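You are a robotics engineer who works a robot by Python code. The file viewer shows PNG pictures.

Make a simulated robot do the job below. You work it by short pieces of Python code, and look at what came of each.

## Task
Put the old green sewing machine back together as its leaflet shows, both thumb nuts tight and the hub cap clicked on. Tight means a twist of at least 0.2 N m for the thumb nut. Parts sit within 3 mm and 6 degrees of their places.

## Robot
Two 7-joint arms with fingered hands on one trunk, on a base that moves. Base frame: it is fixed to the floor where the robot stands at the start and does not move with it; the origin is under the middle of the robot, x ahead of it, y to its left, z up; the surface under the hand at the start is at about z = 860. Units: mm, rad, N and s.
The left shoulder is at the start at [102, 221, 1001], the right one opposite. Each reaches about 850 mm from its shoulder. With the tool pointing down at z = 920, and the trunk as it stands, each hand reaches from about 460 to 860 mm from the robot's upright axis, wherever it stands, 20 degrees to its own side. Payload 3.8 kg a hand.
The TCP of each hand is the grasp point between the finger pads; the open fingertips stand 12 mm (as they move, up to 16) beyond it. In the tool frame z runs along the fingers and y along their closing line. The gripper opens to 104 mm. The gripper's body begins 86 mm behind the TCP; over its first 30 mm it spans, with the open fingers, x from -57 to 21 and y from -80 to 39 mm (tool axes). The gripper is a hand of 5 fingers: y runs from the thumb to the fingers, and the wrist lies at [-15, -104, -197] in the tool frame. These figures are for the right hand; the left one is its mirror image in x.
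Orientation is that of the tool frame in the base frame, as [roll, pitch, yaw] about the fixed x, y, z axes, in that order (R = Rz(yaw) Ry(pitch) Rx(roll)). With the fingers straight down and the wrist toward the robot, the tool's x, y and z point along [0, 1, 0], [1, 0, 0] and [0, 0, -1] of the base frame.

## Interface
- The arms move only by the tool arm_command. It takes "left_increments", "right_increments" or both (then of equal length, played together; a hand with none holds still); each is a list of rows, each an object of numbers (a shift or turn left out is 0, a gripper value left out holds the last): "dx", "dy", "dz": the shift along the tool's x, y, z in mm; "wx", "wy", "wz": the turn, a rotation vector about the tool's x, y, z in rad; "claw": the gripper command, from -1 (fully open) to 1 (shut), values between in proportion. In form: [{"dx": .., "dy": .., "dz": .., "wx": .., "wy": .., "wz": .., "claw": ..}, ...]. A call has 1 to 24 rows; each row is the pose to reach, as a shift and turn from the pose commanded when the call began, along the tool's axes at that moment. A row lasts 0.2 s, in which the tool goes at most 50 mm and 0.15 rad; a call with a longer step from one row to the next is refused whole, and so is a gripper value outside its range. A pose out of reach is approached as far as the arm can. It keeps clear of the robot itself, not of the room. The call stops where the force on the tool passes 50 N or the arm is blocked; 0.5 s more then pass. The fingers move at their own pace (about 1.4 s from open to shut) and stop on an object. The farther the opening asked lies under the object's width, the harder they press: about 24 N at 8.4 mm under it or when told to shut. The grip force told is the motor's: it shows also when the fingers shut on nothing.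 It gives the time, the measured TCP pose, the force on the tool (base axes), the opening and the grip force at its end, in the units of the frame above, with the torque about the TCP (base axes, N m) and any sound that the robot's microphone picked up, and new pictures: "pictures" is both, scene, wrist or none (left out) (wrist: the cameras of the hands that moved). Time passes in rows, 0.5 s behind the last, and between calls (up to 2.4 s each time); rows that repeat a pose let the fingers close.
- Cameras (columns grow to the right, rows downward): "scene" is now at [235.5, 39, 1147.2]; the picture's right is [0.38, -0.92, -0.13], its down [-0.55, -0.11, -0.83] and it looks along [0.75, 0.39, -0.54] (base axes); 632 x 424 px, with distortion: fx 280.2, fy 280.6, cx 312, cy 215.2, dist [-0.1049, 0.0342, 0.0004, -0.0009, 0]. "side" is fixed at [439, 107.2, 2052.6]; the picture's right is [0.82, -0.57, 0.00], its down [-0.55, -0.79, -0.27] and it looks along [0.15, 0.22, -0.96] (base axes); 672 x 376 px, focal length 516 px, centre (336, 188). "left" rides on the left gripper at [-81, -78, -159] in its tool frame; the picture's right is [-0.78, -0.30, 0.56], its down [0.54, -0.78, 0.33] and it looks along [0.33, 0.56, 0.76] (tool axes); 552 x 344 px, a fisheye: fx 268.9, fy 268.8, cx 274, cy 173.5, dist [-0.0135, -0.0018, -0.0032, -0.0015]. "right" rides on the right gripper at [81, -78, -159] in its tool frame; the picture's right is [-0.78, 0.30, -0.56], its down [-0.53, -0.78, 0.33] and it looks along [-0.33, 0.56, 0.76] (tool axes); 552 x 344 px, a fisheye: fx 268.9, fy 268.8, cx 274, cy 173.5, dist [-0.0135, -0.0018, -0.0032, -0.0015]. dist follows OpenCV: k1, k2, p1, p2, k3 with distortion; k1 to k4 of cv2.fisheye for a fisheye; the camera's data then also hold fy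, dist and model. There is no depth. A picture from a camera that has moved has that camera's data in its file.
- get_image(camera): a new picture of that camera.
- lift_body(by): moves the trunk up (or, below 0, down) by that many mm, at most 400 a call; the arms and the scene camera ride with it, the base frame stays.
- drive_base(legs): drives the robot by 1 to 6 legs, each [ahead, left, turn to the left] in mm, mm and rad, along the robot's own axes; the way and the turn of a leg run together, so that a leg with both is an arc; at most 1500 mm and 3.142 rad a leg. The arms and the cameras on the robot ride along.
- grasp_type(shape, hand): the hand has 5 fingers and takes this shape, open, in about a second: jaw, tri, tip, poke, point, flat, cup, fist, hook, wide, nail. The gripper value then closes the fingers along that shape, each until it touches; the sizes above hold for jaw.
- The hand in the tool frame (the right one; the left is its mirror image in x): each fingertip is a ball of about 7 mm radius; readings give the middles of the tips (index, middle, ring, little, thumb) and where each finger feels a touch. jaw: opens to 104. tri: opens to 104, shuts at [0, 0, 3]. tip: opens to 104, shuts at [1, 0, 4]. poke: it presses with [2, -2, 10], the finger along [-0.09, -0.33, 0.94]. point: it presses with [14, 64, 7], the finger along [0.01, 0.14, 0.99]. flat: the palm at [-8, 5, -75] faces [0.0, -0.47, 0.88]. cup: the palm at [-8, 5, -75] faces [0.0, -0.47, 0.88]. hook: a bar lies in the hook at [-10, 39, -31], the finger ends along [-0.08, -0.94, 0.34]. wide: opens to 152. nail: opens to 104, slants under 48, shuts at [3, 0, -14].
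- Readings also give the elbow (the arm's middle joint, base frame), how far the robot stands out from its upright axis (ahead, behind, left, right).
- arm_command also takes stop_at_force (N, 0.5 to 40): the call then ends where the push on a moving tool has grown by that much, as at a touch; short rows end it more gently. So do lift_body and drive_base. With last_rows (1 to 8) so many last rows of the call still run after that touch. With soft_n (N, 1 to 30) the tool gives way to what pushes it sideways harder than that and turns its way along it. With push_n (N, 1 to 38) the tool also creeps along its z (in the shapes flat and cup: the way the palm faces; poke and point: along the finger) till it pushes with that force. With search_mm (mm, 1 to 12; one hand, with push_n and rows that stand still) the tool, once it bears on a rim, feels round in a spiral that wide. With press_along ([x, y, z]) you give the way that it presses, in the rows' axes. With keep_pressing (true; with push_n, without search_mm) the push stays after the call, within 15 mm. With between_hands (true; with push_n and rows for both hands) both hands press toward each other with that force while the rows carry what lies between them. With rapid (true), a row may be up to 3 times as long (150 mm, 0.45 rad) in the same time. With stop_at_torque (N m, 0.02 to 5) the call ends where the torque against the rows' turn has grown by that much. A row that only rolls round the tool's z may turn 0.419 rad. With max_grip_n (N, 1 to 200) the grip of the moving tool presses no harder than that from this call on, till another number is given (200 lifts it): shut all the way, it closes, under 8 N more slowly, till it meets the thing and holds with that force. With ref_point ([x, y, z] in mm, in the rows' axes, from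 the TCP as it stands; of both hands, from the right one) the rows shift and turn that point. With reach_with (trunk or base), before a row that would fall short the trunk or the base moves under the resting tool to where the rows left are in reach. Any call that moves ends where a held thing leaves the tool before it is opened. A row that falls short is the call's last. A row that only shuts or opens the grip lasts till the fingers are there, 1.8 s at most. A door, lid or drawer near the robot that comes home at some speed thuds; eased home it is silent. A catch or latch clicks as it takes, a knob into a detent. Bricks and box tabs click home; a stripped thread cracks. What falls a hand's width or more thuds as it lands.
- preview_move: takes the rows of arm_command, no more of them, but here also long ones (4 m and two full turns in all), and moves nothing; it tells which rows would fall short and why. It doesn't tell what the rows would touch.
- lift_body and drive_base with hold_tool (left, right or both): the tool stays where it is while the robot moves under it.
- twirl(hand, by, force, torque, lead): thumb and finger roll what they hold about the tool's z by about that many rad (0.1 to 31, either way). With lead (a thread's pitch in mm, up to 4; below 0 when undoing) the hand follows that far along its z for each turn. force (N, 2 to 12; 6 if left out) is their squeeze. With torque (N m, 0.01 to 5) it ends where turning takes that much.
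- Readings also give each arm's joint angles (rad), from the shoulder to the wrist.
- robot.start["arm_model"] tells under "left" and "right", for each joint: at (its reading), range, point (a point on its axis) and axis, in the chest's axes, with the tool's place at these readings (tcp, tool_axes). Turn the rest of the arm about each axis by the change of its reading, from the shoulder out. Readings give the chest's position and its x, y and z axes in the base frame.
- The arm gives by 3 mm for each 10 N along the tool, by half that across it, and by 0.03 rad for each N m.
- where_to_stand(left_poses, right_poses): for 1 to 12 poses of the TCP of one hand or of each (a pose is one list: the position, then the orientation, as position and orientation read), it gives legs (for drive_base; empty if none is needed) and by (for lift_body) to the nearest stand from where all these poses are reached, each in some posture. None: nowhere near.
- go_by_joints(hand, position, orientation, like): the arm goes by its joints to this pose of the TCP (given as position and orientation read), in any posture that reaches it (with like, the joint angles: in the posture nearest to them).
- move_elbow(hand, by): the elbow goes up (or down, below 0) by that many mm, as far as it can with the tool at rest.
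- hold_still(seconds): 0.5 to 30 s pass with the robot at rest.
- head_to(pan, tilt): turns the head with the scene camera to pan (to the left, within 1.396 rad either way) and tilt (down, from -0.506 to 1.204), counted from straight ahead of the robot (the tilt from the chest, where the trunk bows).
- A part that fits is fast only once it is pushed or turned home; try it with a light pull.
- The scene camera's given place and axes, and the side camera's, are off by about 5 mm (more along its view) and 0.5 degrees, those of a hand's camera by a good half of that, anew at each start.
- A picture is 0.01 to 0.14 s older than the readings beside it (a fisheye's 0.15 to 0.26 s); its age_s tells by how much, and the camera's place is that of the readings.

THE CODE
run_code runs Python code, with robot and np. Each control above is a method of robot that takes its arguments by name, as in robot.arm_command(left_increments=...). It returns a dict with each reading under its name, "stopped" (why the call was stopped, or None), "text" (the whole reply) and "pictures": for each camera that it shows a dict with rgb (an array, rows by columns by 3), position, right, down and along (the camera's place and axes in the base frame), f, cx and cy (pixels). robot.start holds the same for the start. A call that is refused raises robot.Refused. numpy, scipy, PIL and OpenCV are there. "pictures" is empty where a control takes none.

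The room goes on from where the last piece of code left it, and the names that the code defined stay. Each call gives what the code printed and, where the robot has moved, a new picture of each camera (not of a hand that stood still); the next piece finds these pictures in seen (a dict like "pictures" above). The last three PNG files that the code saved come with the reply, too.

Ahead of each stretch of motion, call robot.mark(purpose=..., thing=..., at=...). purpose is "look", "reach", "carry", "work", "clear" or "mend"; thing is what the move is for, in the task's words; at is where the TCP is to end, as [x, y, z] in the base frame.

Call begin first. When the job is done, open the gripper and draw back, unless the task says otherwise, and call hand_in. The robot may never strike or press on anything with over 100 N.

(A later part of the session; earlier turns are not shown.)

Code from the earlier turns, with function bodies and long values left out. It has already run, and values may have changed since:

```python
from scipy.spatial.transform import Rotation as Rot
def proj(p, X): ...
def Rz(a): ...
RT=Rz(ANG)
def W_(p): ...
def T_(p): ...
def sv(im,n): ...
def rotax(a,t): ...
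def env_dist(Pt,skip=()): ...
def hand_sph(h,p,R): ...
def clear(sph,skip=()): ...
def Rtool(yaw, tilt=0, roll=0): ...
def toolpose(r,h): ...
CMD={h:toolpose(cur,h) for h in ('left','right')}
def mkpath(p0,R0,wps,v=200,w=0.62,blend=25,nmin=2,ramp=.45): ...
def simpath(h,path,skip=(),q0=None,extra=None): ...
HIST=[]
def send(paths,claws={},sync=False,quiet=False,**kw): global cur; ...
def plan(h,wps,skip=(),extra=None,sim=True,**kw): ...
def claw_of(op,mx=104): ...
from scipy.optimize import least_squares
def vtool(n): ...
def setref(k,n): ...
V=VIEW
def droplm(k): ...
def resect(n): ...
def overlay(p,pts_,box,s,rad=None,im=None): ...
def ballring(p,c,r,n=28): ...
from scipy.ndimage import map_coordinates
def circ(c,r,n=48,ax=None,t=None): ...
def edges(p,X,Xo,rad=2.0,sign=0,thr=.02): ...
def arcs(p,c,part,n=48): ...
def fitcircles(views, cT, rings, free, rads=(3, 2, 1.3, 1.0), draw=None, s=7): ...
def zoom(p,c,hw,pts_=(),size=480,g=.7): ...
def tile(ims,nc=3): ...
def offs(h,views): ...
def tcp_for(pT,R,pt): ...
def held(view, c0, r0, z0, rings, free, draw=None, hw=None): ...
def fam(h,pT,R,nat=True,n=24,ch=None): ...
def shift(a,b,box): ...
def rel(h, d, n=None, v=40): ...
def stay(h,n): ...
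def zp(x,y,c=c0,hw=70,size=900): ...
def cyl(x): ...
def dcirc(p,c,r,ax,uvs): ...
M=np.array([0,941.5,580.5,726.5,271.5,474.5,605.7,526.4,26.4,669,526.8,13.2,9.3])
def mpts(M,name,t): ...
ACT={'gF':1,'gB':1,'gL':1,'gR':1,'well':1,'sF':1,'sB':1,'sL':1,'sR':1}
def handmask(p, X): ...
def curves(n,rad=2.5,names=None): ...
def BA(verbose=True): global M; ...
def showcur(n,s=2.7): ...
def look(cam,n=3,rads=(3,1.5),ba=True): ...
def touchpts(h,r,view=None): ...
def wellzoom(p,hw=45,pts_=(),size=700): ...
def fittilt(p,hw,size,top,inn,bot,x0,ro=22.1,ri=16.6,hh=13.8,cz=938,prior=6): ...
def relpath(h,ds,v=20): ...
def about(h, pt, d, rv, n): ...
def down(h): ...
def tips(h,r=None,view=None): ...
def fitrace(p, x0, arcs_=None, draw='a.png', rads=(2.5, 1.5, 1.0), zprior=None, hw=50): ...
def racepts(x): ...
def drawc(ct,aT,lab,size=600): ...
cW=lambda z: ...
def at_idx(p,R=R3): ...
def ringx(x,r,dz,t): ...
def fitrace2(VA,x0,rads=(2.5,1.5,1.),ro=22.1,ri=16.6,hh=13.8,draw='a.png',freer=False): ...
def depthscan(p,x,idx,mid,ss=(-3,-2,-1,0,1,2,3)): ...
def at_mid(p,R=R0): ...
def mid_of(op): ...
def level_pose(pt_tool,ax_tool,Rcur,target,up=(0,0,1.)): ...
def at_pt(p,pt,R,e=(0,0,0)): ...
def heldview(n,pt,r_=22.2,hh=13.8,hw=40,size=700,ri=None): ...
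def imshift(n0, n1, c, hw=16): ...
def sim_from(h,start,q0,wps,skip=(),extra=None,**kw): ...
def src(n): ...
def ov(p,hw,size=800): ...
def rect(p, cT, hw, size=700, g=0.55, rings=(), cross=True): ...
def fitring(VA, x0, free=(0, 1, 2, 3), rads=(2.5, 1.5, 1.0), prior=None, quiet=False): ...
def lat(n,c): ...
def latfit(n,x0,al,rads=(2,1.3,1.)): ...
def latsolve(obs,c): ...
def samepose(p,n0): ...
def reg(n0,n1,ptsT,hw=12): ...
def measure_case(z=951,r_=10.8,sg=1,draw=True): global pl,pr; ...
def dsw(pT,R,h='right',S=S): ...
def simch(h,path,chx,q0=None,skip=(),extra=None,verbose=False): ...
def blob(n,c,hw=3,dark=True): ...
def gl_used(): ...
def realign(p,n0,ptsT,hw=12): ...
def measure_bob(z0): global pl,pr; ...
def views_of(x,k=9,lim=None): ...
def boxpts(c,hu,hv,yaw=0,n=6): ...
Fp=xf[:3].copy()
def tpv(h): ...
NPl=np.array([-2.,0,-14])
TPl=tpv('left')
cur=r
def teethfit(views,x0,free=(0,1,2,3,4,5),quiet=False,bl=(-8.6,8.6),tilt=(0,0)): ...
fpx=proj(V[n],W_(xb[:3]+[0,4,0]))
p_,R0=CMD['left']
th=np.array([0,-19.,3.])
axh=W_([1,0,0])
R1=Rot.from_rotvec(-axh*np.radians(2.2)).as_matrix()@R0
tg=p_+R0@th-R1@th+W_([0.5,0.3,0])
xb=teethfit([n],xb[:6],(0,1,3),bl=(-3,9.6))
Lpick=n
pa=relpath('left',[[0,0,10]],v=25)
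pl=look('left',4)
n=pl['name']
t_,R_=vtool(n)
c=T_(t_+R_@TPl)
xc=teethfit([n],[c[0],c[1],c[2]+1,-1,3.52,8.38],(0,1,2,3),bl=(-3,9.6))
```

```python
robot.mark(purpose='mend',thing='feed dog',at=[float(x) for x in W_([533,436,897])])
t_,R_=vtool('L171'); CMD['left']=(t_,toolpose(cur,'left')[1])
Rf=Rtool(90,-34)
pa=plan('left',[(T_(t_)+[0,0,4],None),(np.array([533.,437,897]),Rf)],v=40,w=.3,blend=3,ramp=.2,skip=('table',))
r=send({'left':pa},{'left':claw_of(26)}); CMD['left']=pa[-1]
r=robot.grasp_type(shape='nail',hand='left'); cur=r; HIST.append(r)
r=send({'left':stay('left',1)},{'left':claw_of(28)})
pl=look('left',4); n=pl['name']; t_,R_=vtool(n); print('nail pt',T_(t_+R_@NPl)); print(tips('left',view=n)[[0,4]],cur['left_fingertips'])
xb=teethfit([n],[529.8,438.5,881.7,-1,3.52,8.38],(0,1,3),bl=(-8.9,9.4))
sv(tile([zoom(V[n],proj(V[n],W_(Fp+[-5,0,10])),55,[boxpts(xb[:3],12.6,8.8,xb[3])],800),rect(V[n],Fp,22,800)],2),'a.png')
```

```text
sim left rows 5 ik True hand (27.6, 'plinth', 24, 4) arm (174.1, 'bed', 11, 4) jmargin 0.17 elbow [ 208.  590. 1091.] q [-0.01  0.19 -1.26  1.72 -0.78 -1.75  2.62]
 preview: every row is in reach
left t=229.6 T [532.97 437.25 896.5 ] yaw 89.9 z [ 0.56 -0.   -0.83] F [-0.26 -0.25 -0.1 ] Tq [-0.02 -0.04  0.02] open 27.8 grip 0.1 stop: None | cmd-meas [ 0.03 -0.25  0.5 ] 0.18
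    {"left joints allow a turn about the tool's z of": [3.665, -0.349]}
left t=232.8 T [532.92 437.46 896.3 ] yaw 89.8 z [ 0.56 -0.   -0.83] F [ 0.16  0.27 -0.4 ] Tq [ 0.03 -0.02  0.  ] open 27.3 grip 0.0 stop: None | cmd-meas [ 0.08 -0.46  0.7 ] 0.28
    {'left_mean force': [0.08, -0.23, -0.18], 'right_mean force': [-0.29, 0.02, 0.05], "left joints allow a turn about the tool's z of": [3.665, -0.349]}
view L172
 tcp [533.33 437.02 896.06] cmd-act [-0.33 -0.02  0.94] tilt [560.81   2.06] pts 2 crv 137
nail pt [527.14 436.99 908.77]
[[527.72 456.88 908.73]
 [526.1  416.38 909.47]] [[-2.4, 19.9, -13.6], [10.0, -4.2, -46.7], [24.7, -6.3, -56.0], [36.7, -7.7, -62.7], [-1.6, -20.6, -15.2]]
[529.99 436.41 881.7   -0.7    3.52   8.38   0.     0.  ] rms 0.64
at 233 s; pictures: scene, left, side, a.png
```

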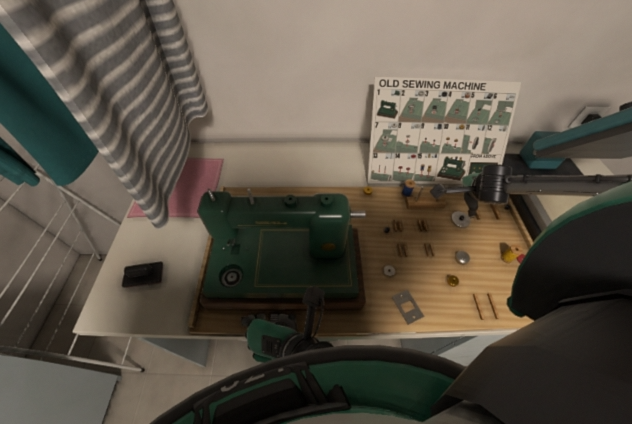

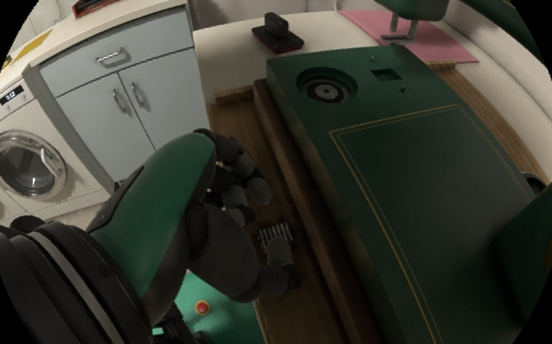

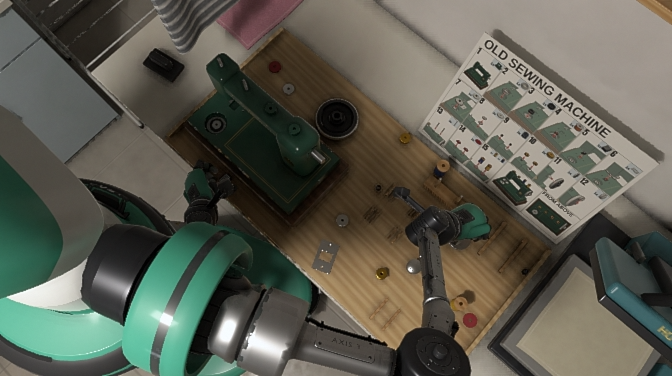

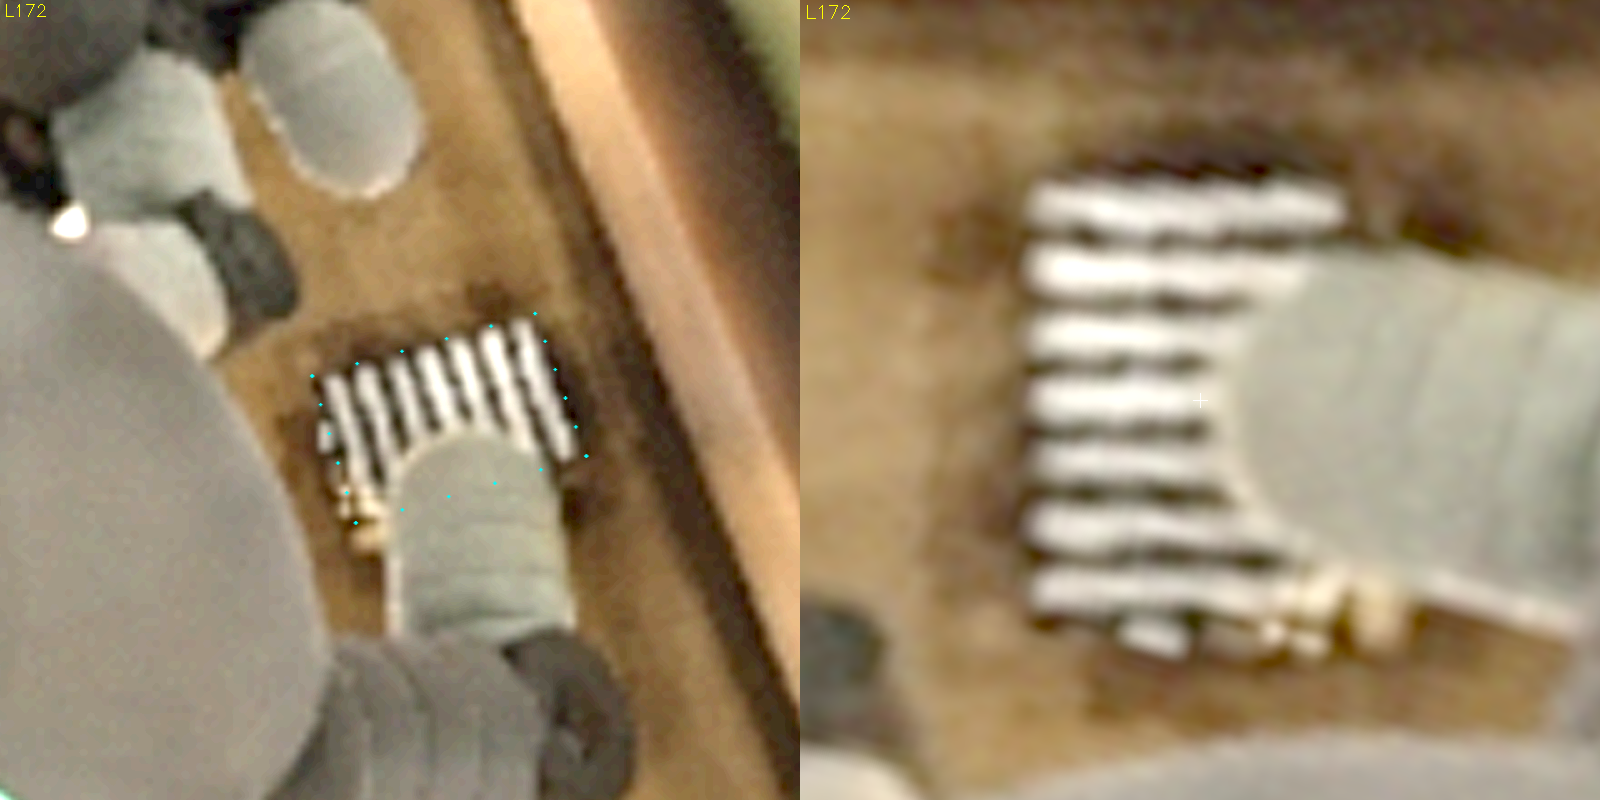

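```python
pa=relpath('left',[[0.3,-0.3,-24.5]],v=45)
r=send({'left':pa}); CMD['left']=pa[-1]
r=send({'left':stay('left',5)},push_n=3,press_along=down('left'),keep_pressing=True)
pl=look('left',3); n=pl['name']; t_,R_=vtool(n); print('nail pt',T_(t_+R_@NPl)); print(tips('left',view=n),touchpts('left',cur,n))
sv(tile([zoom(V[n],proj(V[n],W_(Fp)),45,[boxpts(xb[:3],12.6,8.8,xb[3])],800),rect(V[n],Fp,26,800)],2),'a.png')
```

```text
left t=234.0 T [533.29 435.94 870.4 ] yaw 89.8 z [ 0.56 -0.   -0.83] F [ 0.39 -1.01  0.2 ] Tq [0.04 0.03 0.02] open 28.0 grip 0.0 stop: None | cmd-meas [0.01 0.76 2.1 ] 0.28
    {"left joints allow a turn about the tool's z of": [1.396, -0.524]}
left t=235.4 T [533.28 437.28 866.5 ] yaw 89.8 z [ 0.56 -0.   -0.83] F [-0.64  0.35  3.3 ] Tq [-0.05  0.03 -0.04] open 28.0 grip 0.0 stop: None | cmd-meas [ 0.02 -0.58  6.  ] 0.25
    {'left_mean force': [-0.16, 0.01, 0.92], 'left_still pressing with': 3, 'left_touch': [None, None, None, None, [2.1, -23.6, -8.1]], 'right_mean force': [-0.12, -0.2, -0.28], "left joints allow a turn about the tool's z of": [1.222, -0.349]}
view L173
 tcp [533.38 436.47 867.09] cmd-act [-0.1   0.81 -0.59] tilt [561.39   1.58] pts 2 crv 127
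nail pt [527.18 436.44 879.8 ]
[[527.63 457.04 879.42]
 [498.88 432.23 900.11]
 [482.17 428.56 897.83]
 [469.05 428.18 897.39]
 [526.14 415.84 880.5 ]] [None, None, None, None, array([527.06, 412.86, 872.54])]
at 235 s; pictures: scene, left, side, a.png
```

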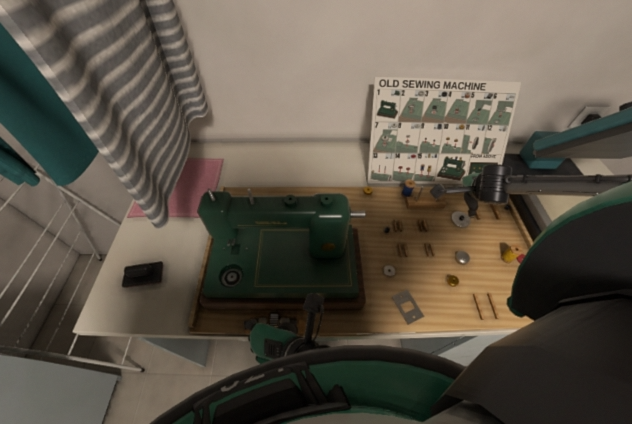

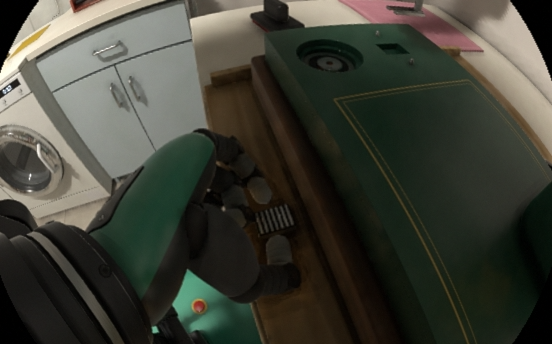

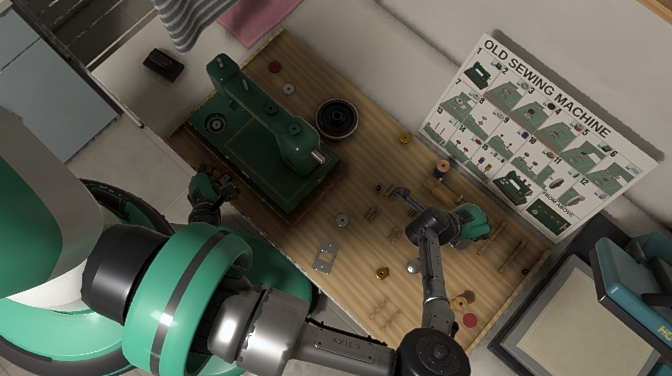

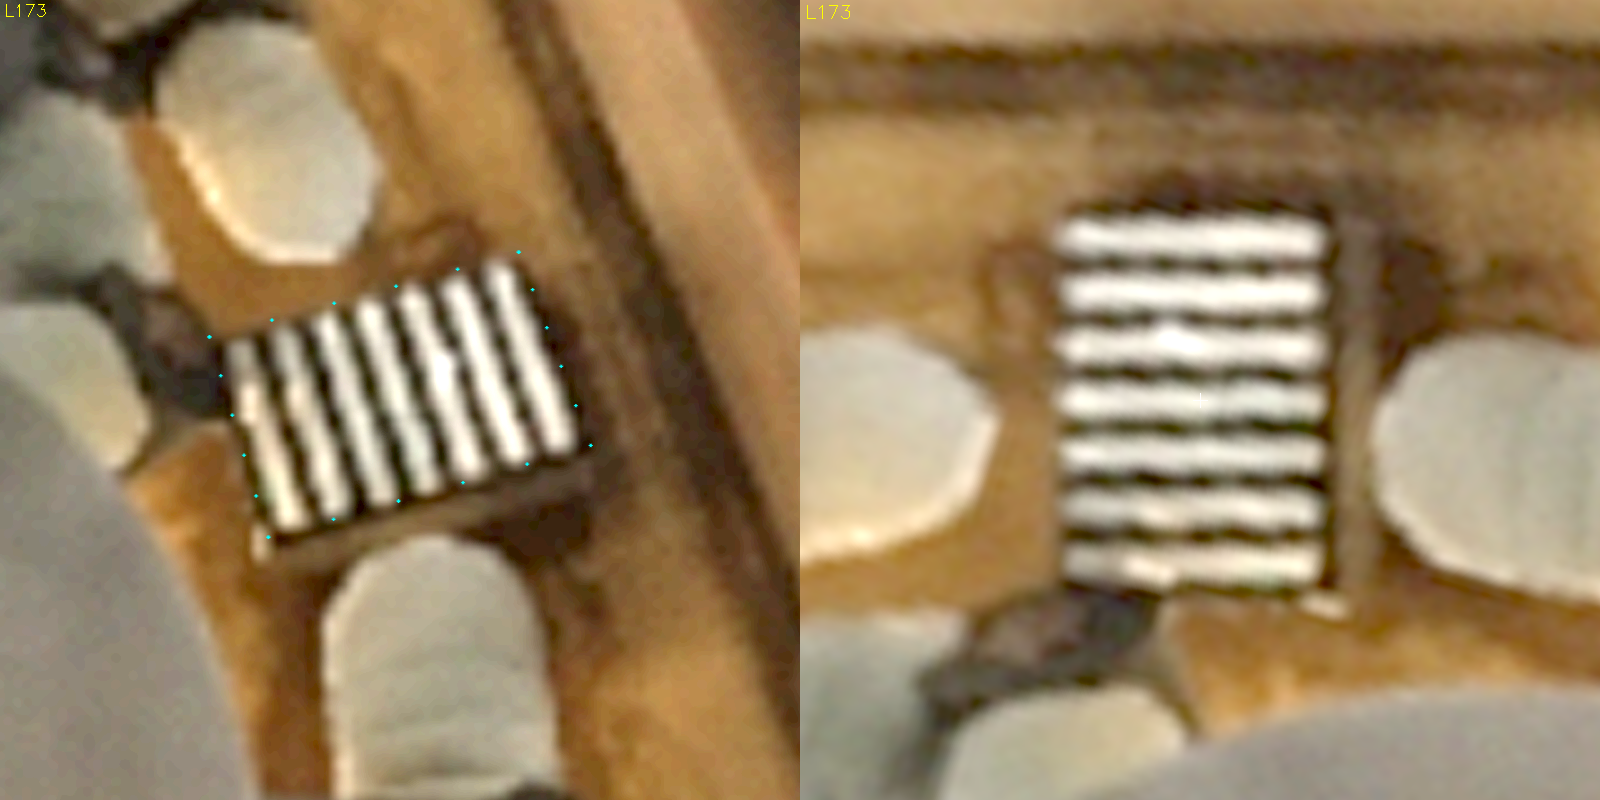

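```python
Rcmd=pa[-1][1]; CMD['left']=(t_+W_([0,0.2,-1.2]),Rcmd); C0=CMD['left']
r=send({'left':stay('left',4)},{'left':1},push_n=3,press_along=down('left'),max_grip_n=5); CMD['left']=C0
pl=look('left',5); n=pl['name']; t_,R_=vtool(n); print('nail pt',T_(t_+R_@NPl)); print(tips('left',view=n)[[0,4]],touchpts('left',cur,n))
xb=teethfit([n],xb[:6],(0,1,3),bl=(-6,9.6))
sv(tile([zoom(V[n],proj(V[n],W_(Fp)),45,[boxpts(xb[:3],12.6,8.8,xb[3])],800),rect(V[n],Fp,26,800)],2),'a.png')
```

```text
left t=236.8 T [533.22 437.91 866.9 ] yaw 89.8 z [ 0.56 -0.   -0.83] F [-0.51 -0.91  2.3 ] Tq [ 0.02 -0.02 -0.01] open 14.5 grip 5.1 stop: None | cmd-meas [ 0.16 -1.24 -1.01] 0.28
    {'left_mean force': [0.01, -0.3, 2.51], 'left_touch': [[-1.5, 10.4, -11.1], None, None, None, [-3.9, -9.6, -14.4]], 'right_mean force': [0.04, 0.04, 0.31], "left joints allow a turn about the tool's z of": [1.222, -0.349]}
view L174
 tcp [533.19 437.17 866.39] cmd-act [ 0.19 -0.5  -0.5 ] tilt [560.37   2.11] pts 2 crv 126
nail pt [527.   437.14 879.11]
[[527.54 451.33 880.  ]
 [526.7  421.43 881.4 ]] [array([528.23, 447.54, 876.46]), None, None, None, array([528.33, 427.53, 880.47])]
[529.89 436.73 881.7   -1.21   3.52   8.38   0.     0.  ] rms 0.51
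at 237 s; pictures: scene, left, side, a.png
```

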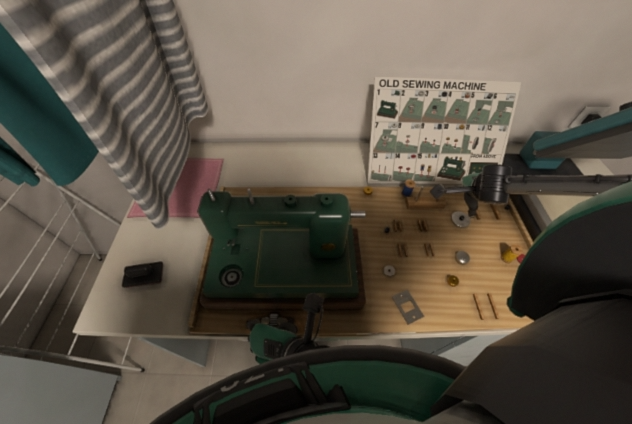

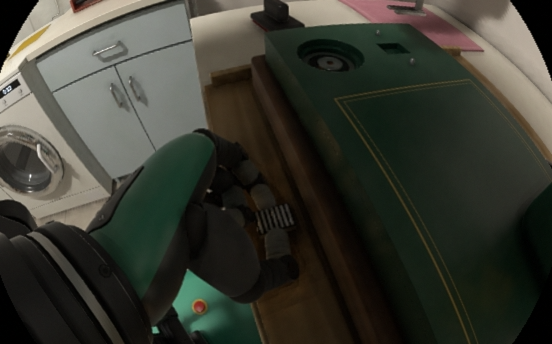

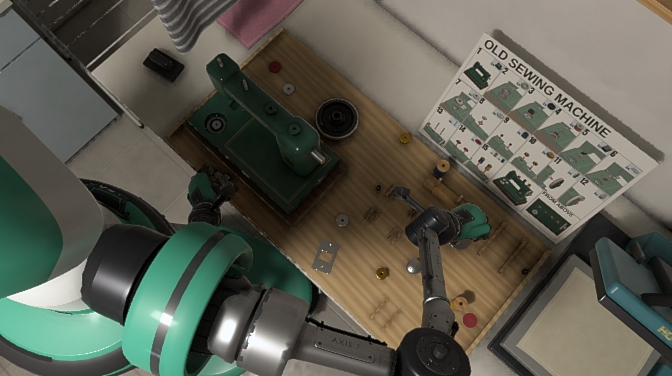

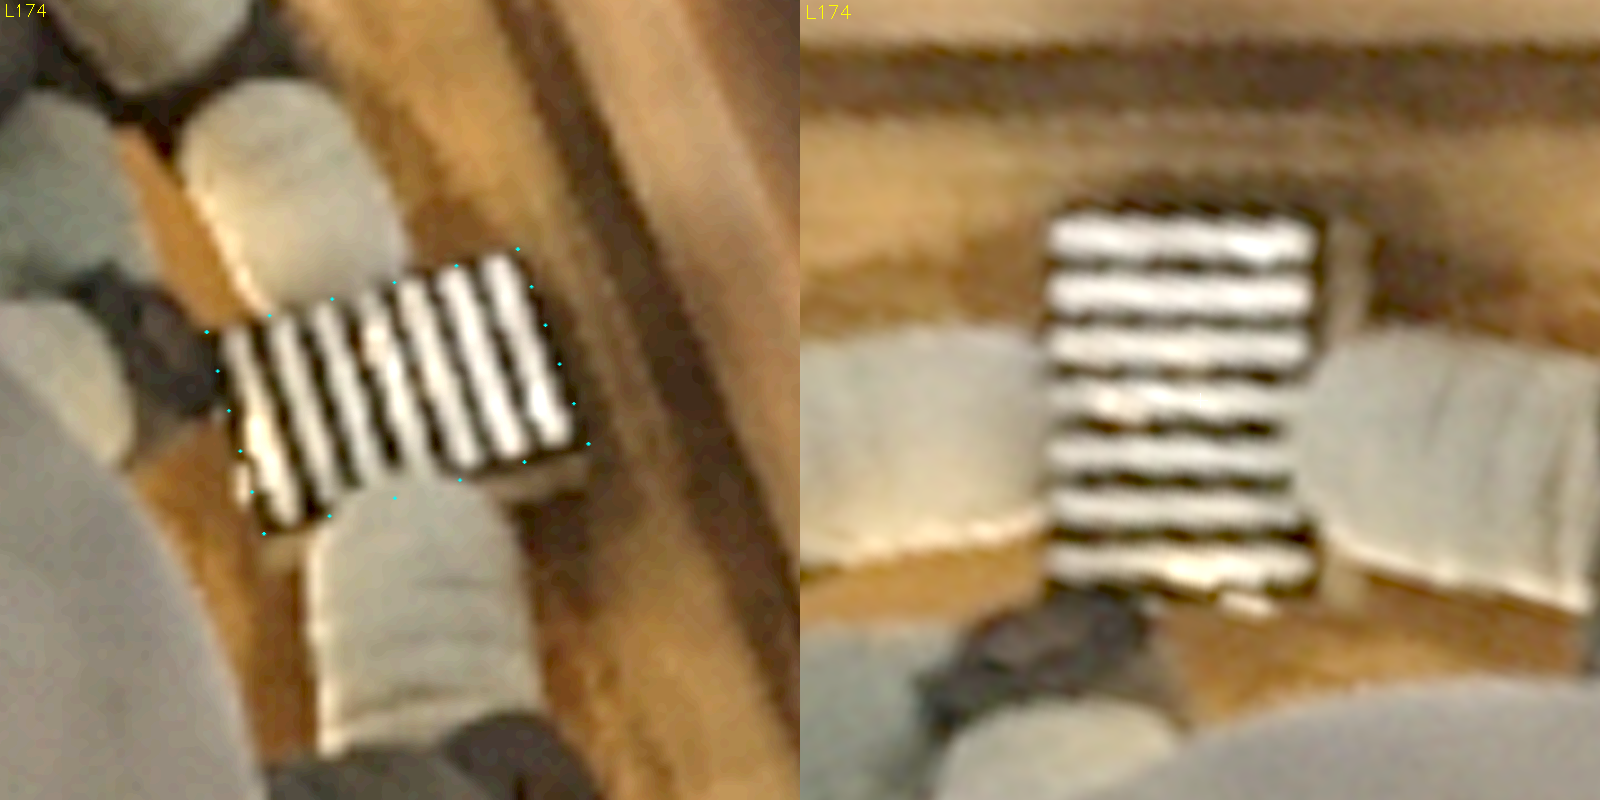

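```python
p_,R0=CMD['left']; ix=np.array([-2,14.,-14.])
R1=Rot.from_rotvec(axh*np.radians(2.8)).as_matrix()@R0
print('thumb dz',(R1@np.array([0,-30,0])-R0@np.array([0,-30,0]))[2])
pa=mkpath(p_,R0,[(p_+R0@ix-R1@ix,R1)],v=10,w=.1,ramp=.1)
r=send({'left':pa+[pa[-1]]*2},push_n=4,press_along=down('left')); CMD['left']=pa[-1]
pl=look('left',5); n=pl['name']; t_,R_=vtool(n); print('nail pt',T_(t_+R_@NPl)); print(tips('left',view=n)[[0,4]],touchpts('left',cur,n))
xb=teethfit([n],xb[:6],(0,1,3),bl=(-6,9.6)); Lpick=n; AXf=R_.T@[0,0,1.]
sv(tile([zoom(V[n],proj(V[n],W_(Fp)),45,[boxpts(xb[:3],12.6,8.8,xb[3])],800),rect(V[n],Fp,26,800)],2),'a.png')
```

```text
thumb dz -1.4654930938683979
left t=237.9 T [532.61 437.02 866.2 ] yaw 90.0 z [ 0.56  0.04 -0.83] F [-2.05  0.47  3.2 ] Tq [-0.05  0.01 -0.02] open 13.6 grip 5.2 stop: None | cmd-meas [ 0.77  0.29 -0.98] 0.21
    {'left_mean force': [-0.99, -0.23, 4.18], 'left_touch': [[-3.3, 8.8, -13.2], None, None, None, [-1.1, -12.3, -10.8]], 'right_mean force': [-0.14, -0.29, 0.12], "left joints allow a turn about the tool's z of": [1.222, -0.349]}
view L175
 tcp [532.62 436.67 866.25] cmd-act [ 0.76  0.64 -1.03] tilt [560.83  38.17] pts 2 crv 125
nail pt [526.43 436.09 878.95]
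[[528.35 449.86 879.92]
 [527.21 421.01 880.35]] [array([527.94, 444.88, 879.41]), None, None, None, array([527.49, 423.95, 875.24])]
[529.91 437.25 881.7   -1.19   3.52   8.38   0.     0.  ] rms 0.54
at 238 s; pictures: scene, side, a.png
```

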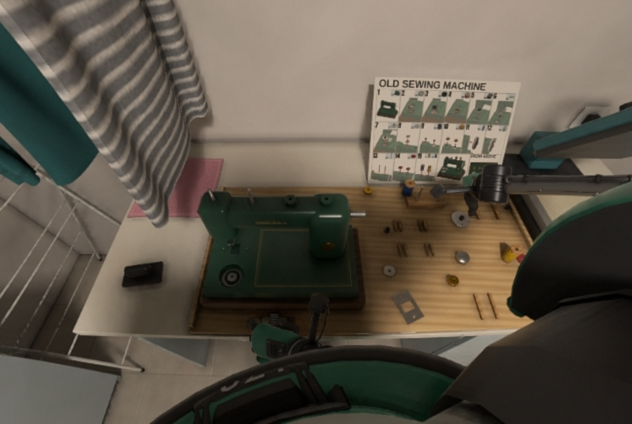

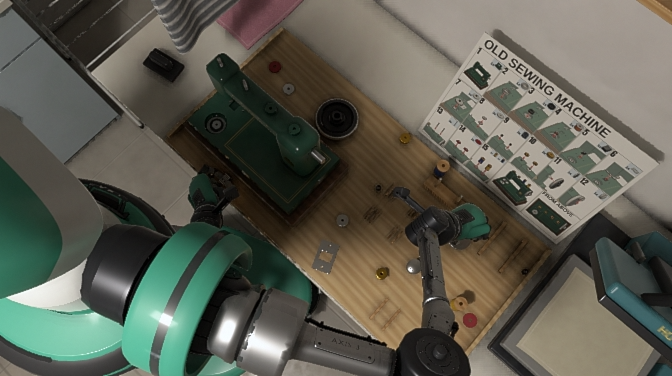

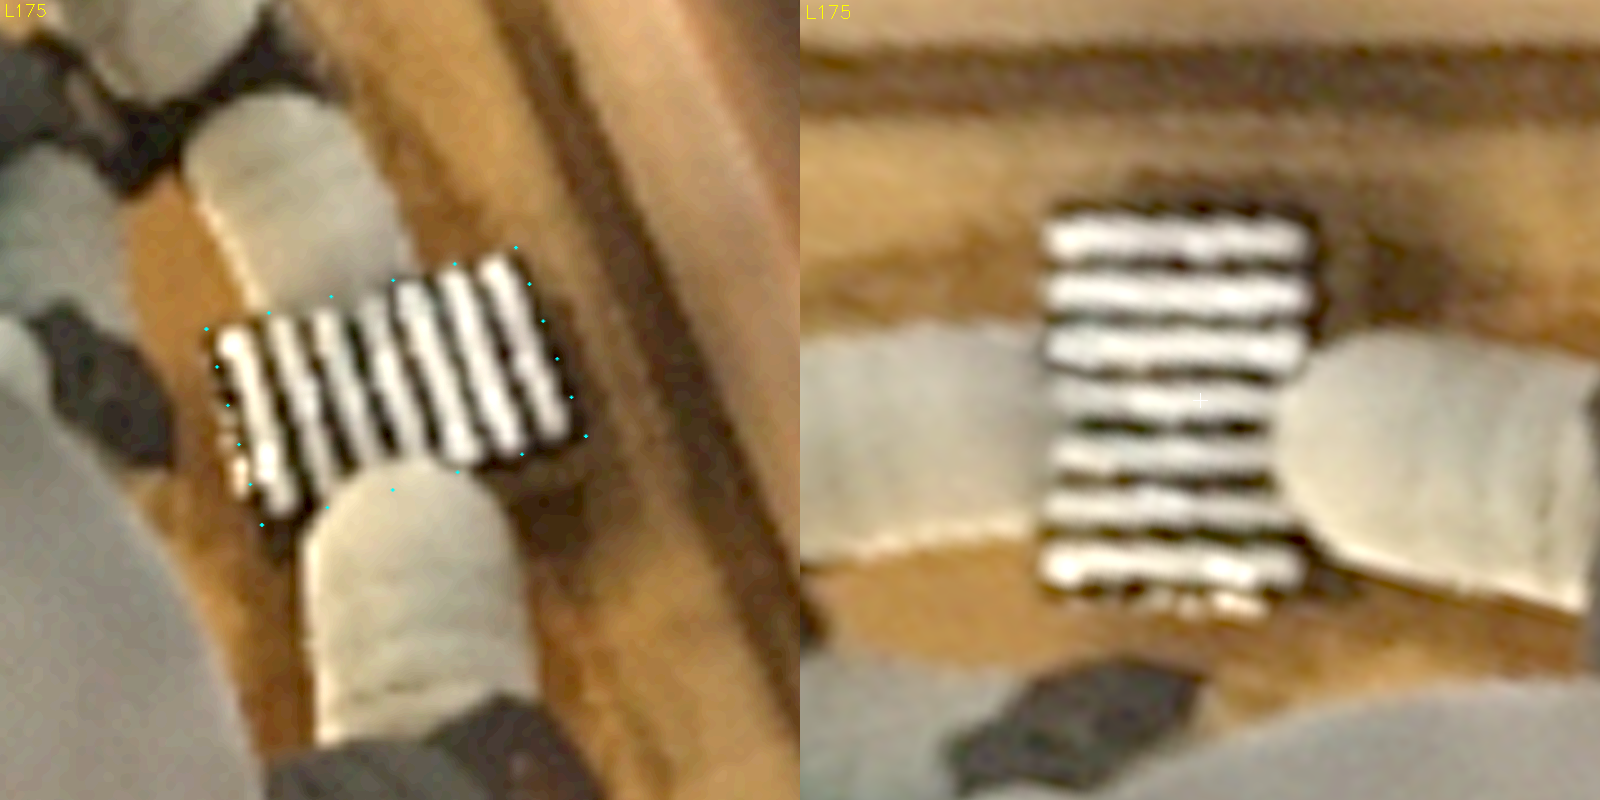

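```python
t_,R_=vtool(Lpick); PTf=R_.T@(W_(xb[:3])-t_); UXf=R_.T@W_([np.cos(np.radians(xb[3])),np.sin(np.radians(xb[3])),0]); fpx=proj(V[Lpick],W_(xb[:3]+[0,3,0])); print(PTf)
CMD['left']=(t_+W_([0.5,0.4,-2.0]),CMD['left'][1])
robot.mark(purpose='carry',thing='feed dog',at=[float(x) for x in W_([673,527,938])])
pa=relpath('left',[[0,0,12]],v=35)
r=send({'left':pa})
if not r['stopped']: CMD['left']=pa[-1]
pl=look('left',4); n=pl['name']; t_,R_=vtool(n); c=T_(t_+R_@PTf); print('dog top by tool',c); print(tips('left',view=n)[[0,4]],touchpts('left',cur,n))
xc=teethfit([n],[*c,xb[3],3.52,8.38],(0,1,3),bl=(-6,9.6))
sv(tile([zoom(V[k],fpx,30,[boxpts(x[:3],12.6,8.8,x[3])],700) for k,x in ((Lpick,xb),(n,[*c,xb[3]]))],2),'a.png')
```

```text
[ -6.4    1.28 -14.28]
left t=238.9 T [532.9  438.29 876.1 ] yaw 90.0 z [ 0.56  0.04 -0.83] F [-0.12 -0.08 -0.3 ] Tq [-0.01 -0.01 -0.01] open 14.6 grip 3.1 stop: None | cmd-meas [ 0.22 -1.22  0.15] 0.18
    {'left_touch': [[-2.0, 8.1, -12.7], None, None, None, [-3.4, -10.9, -15.1]], "left joints allow a turn about the tool's z of": [3.665, -0.349]}
view L176
 tcp [533.62 437.03 875.28] cmd-act [-0.5   0.04  0.97] tilt [559.79  39.48] pts 2 crv 130
dog top by tool [530.93 437.58 890.73]
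[[528.26 449.65 889.89]
 [527.98 421.31 888.1 ]] [array([528.16, 444.57, 887.29]), None, None, None, array([528.  , 425.46, 889.16])]
[530.52 435.49 890.73  -1.76   3.52   8.38   0.     0.  ] rms 0.48
at 239 s; pictures: scene, left, side, a.png
```

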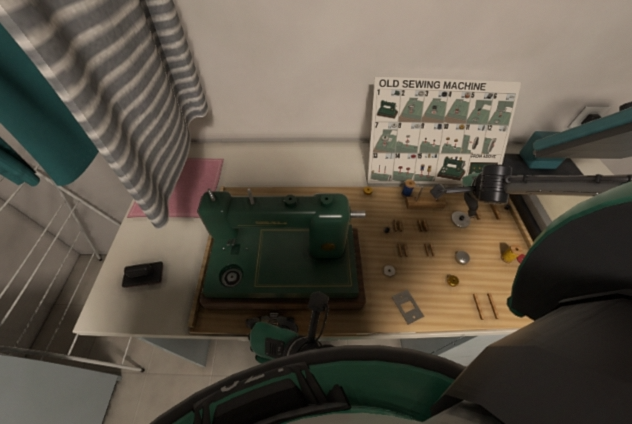

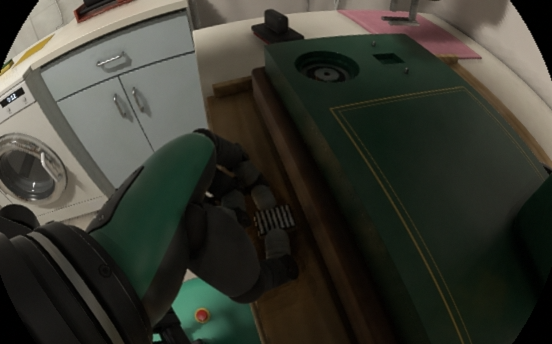

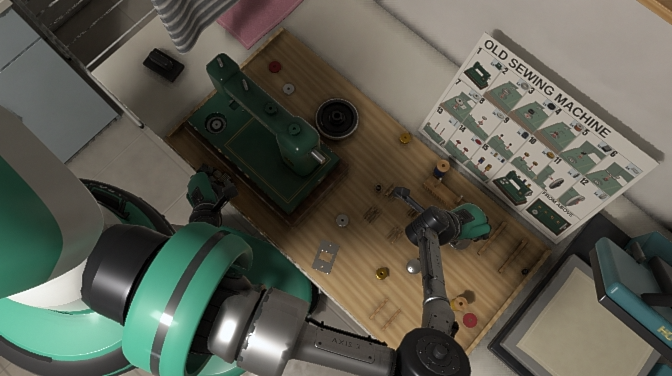

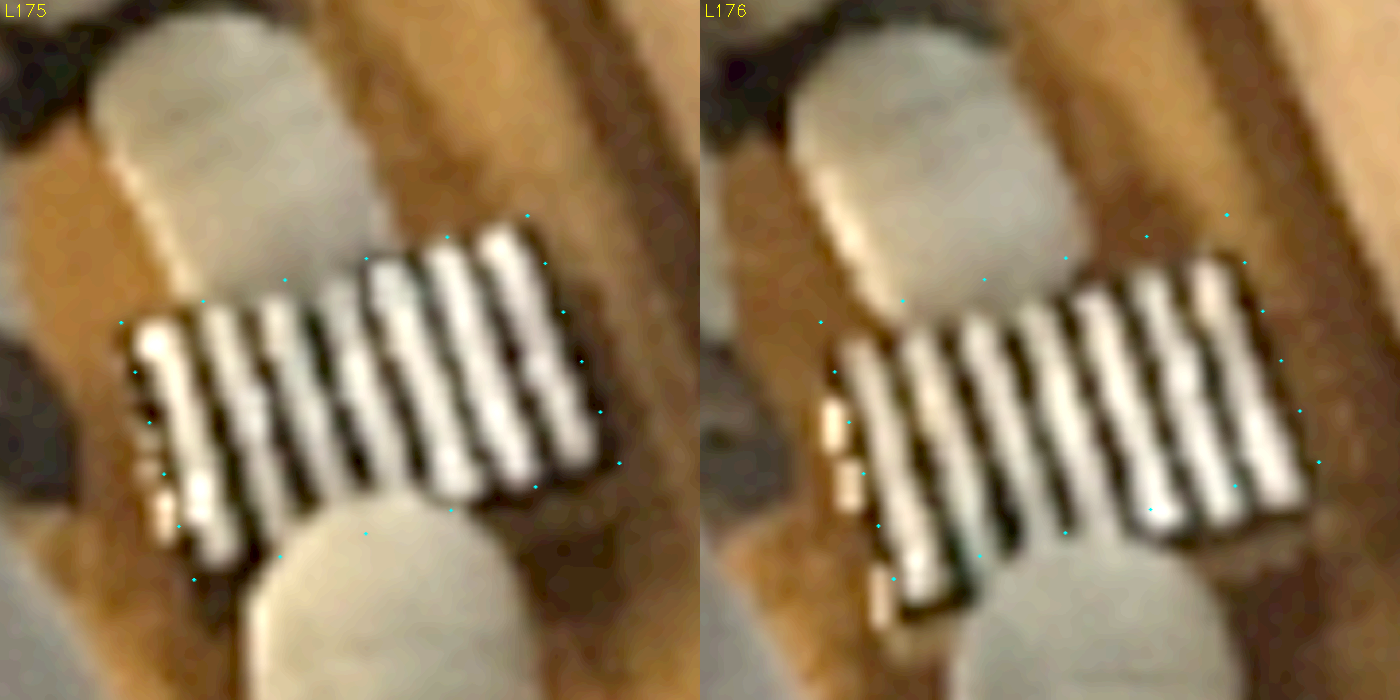

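```python
def dogfit(view,x0,free,mask=True,quiet=False):
    # x: u,v,z,yaw,pitch(deg, far end up),roll(deg, +v side up); pixel-domain fit with the thumb masked
    p=V[view]; G=p['rgb'].astype(float).mean(2); x0=np.array(x0,float); free=list(free)
    a,b=np.meshgrid(np.linspace(-12.0,12.0,97),np.linspace(-9.1,9.1,61),indexing='ij'); a=a.ravel(); b=b.ravel()
    if mask: k=~((b<-4)&(a>-11.5)&(a<4.5))&~((b>8.2)&(a>-11)&(a<5)); a,b=a[k],b[k]
    mdl=sum(np.exp(-.5*((a-k*3.52)/.85)**2) for k in range(-3,4))/(1+np.exp((np.abs(b)-8.38)/.35)); m_=(mdl-mdl.mean())/mdl.std()
    def f(y):
        x=x0.copy(); x[free]+=y; Rm=Rz(np.radians(x[3]))@rotax([0,1,0],-np.radians(x[4]))@rotax([1,0,0],np.radians(x[5]))
        X=(x[:3]+np.c_[a,b,0*a]@Rm.T)@RT.T; uv=proj(p,X); I=map_coordinates(G,[uv[:,1],uv[:,0]],order=3); return (I-I.mean())/I.std()-m_
    so=least_squares(f,np.zeros(len(free)),jac='3-point',loss='soft_l1'); x=x0.copy(); x[free]+=so.x
    if not quiet: print(view,x.round(2),'rms %.2f'%np.sqrt((so.fun**2).mean()))
    return x
for k in ('L173','L174','L175'): dogfit(k,[529.9,436.7,881.7,-1,0,0],(0,1,3,4,5))
dogfit('L176',[530.5,435.5,890.7,-1.7,0,0],(0,1,3,4,5))
dogfit('L176',[530.5,435.5,890.7,-1.7,0,0],(0,1,2,3,5))
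```

```text
L173 [529.87 435.9  881.7   -0.3    3.76   1.75] rms 0.38
L174 [529.84 436.87 881.7   -1.42   1.62   0.16] rms 0.41
L175 [529.88 437.5  881.7   -1.27  -0.01  -0.78] rms 0.42
L176 [530.54 435.39 890.7   -1.24  -3.33   2.86] rms 0.37
L176 [530.67 435.94 889.38  -1.47   0.     3.55] rms 0.37
at 239 s; pictures: none, as the robot has not moved
```

```python
for k in ('L173','L174','L175'): dogfit(k,[529.9,436.7,881.7,-1,0,0],(0,1,2,3,5))
xd=dogfit('L176',[530.5,435.5,890.7,-1.7,0,0],(0,1,2,3,5))
t_,R_=vtool('L176'); PTf=R_.T@(W_(xd[:3])-t_); print(PTf)
Rs=Rot.from_rotvec(W_([0,0,1])*np.radians(1.4)).as_matrix()@Rot.from_rotvec(-axh*np.radians(1.5)).as_matrix()@CMD['left'][1]
p0=T_(CMD['left'][0]); dogx=[[*(PTf+R_.T@W_([a,b,-5])),5] for a in (-8,8) for b in (-4,4)]
wps=[(p0+[-6,3,45],None),([535,470,955],Rs),at_pt([600,520,972],PTf,Rs),at_pt([645,526.9,960],PTf,Rs),at_pt([659,526.9,954.5],PTf,Rs)]
path=plan('left',wps,v=130,blend=14,extra=dogx)
simpath('left',path[1:],skip=('bed','table'),extra=dogx)
print([clear(hand_sph('left',*a),())[0] for a in path])
print([round(float(T_(a+b@PTf)[2]-9.2),1) for a,b in path],[round(float(T_(a+b@PTf)[0]),1) for a,b in path])
```

```text
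L173 [529.87 435.87 882.01  -0.01   0.     1.74] rms 0.39
L174 [529.93 437.17 881.15  -1.18   0.     1.  ] rms 0.42
L175 [529.91 437.65 881.41  -1.22   0.    -0.55] rms 0.42
L176 [530.67 435.94 889.38  -1.47   0.     3.55] rms 0.37
[ -5.47  -0.42 -13.37]
 sim left rows 12 ik True hand (2.4, 'bed', 31, 11) arm (103.0, 'arm', 11, 11) jmargin 0.15 elbow [ 277.  612. 1101.] q [ 0.21  0.17 -1.01  1.66 -0.6  -1.65  2.38]
 preview: every row is in reach
 sim left rows 11 ik True hand (9.3, 'arm', 25, 10) arm (103.0, 'arm', 11, 10) jmargin 0.15 elbow [ 277.  612. 1101.] q [ 0.21  0.17 -1.01  1.66 -0.6  -1.65  2.38]
[21.3, 30.1, 41.7, 43.6, 44.7, 33.4, 27.5, 28.0, 21.5, 14.3, 9.1, 7.1]
[886.5, 902.6, 925.7, 944.4, 959.1, 960.9, 961.7, 962.4, 958.6, 952.4, 947.3, 945.3] [529.5, 527.3, 525.0, 528.4, 535.7, 554.4, 573.9, 593.5, 615.6, 638.6, 653.9, 659.0]
at 239 s; pictures: scene, side
```

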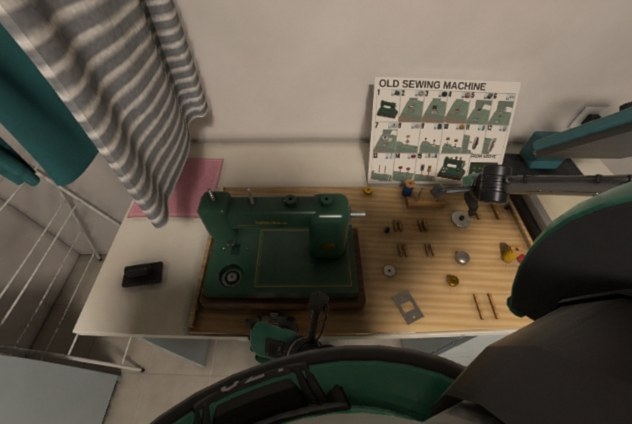

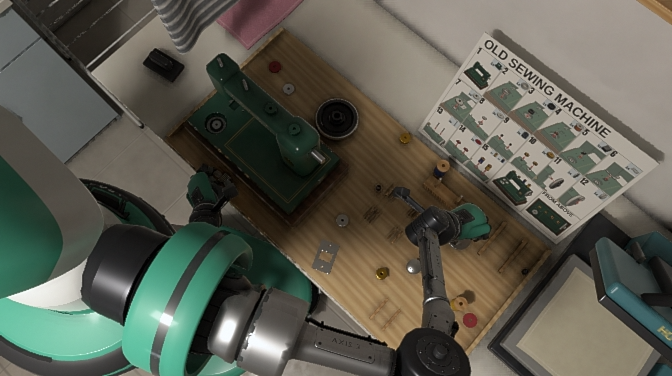

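```python
wps[-2]=at_pt([640,526.9,961],PTf,Rs); wps[-1]=at_pt([654,526.9,955.5],PTf,Rs)
path=plan('left',wps,v=130,blend=14,extra=dogx)
r=send({'left':path})
if not r['stopped']: CMD['left']=path[-1]
for k in ('sF','sB','sL','sR'): ACT[k]=0
pl=look('left',5); n=pl['name']; t_,R_=vtool(n); c=T_(t_+R_@PTf); print('dog top by tool',c); print(tips('left',view=n)[[0,4]],touchpts('left',cur,n))
xd=dogfit(n,[*c,0,0,2],(0,1,2,3,5))
Sp=np.array([M[9],M[10],M[1]])
sv(tile([zoom(V[n],proj(V[n],W_(c+[5,0,-6])),45,[boxpts(xd[:3],12.6,8.8,xd[3]),boxpts(Sp,M[11],M[12])],800),rect(V[n],Sp+[-6,0,0],32,800)],2),'a.png')
```

```text
sim left rows 12 ik True hand (3.4, 'bed', 31, 11) arm (107.9, 'arm', 11, 11) jmargin 0.15 elbow [ 273.  613. 1101.] q [ 0.2   0.18 -1.01  1.68 -0.6  -1.66  2.38]
 preview: every row is in reach
left t=241.7 T [658.31 526.69 939.7 ] yaw 91.1 z [ 0.56  0.03 -0.83] F [-0.16  0.65 -0.7 ] Tq [-0.   -0.01  0.01] open 13.7 grip 3.0 stop: None | cmd-meas [-1.38  1.03  1.67] 0.39
    {'left_touch': [[-3.1, 7.5, -13.0], None, None, None, [-2.7, -10.1, -15.4]], "left joints allow a turn about the tool's z of": [6.283, -0.873]}
view L177
 tcp [656.43 526.64 941.05] cmd-act [0.5  1.08 0.32] tilt [557.49  33.17] pts 1 crv 25
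dog top by tool [653.52 525.79 955.18]
[[652.26 539.61 954.55]
 [649.68 509.31 955.46]] [array([651.6 , 533.71, 953.75]), None, None, None, array([650.29, 516.04, 955.06])]
L177 [653.63 525.44 955.33  -2.17   0.    -9.5 ] rms 0.52
at 242 s; pictures: scene, left, side, a.png
```

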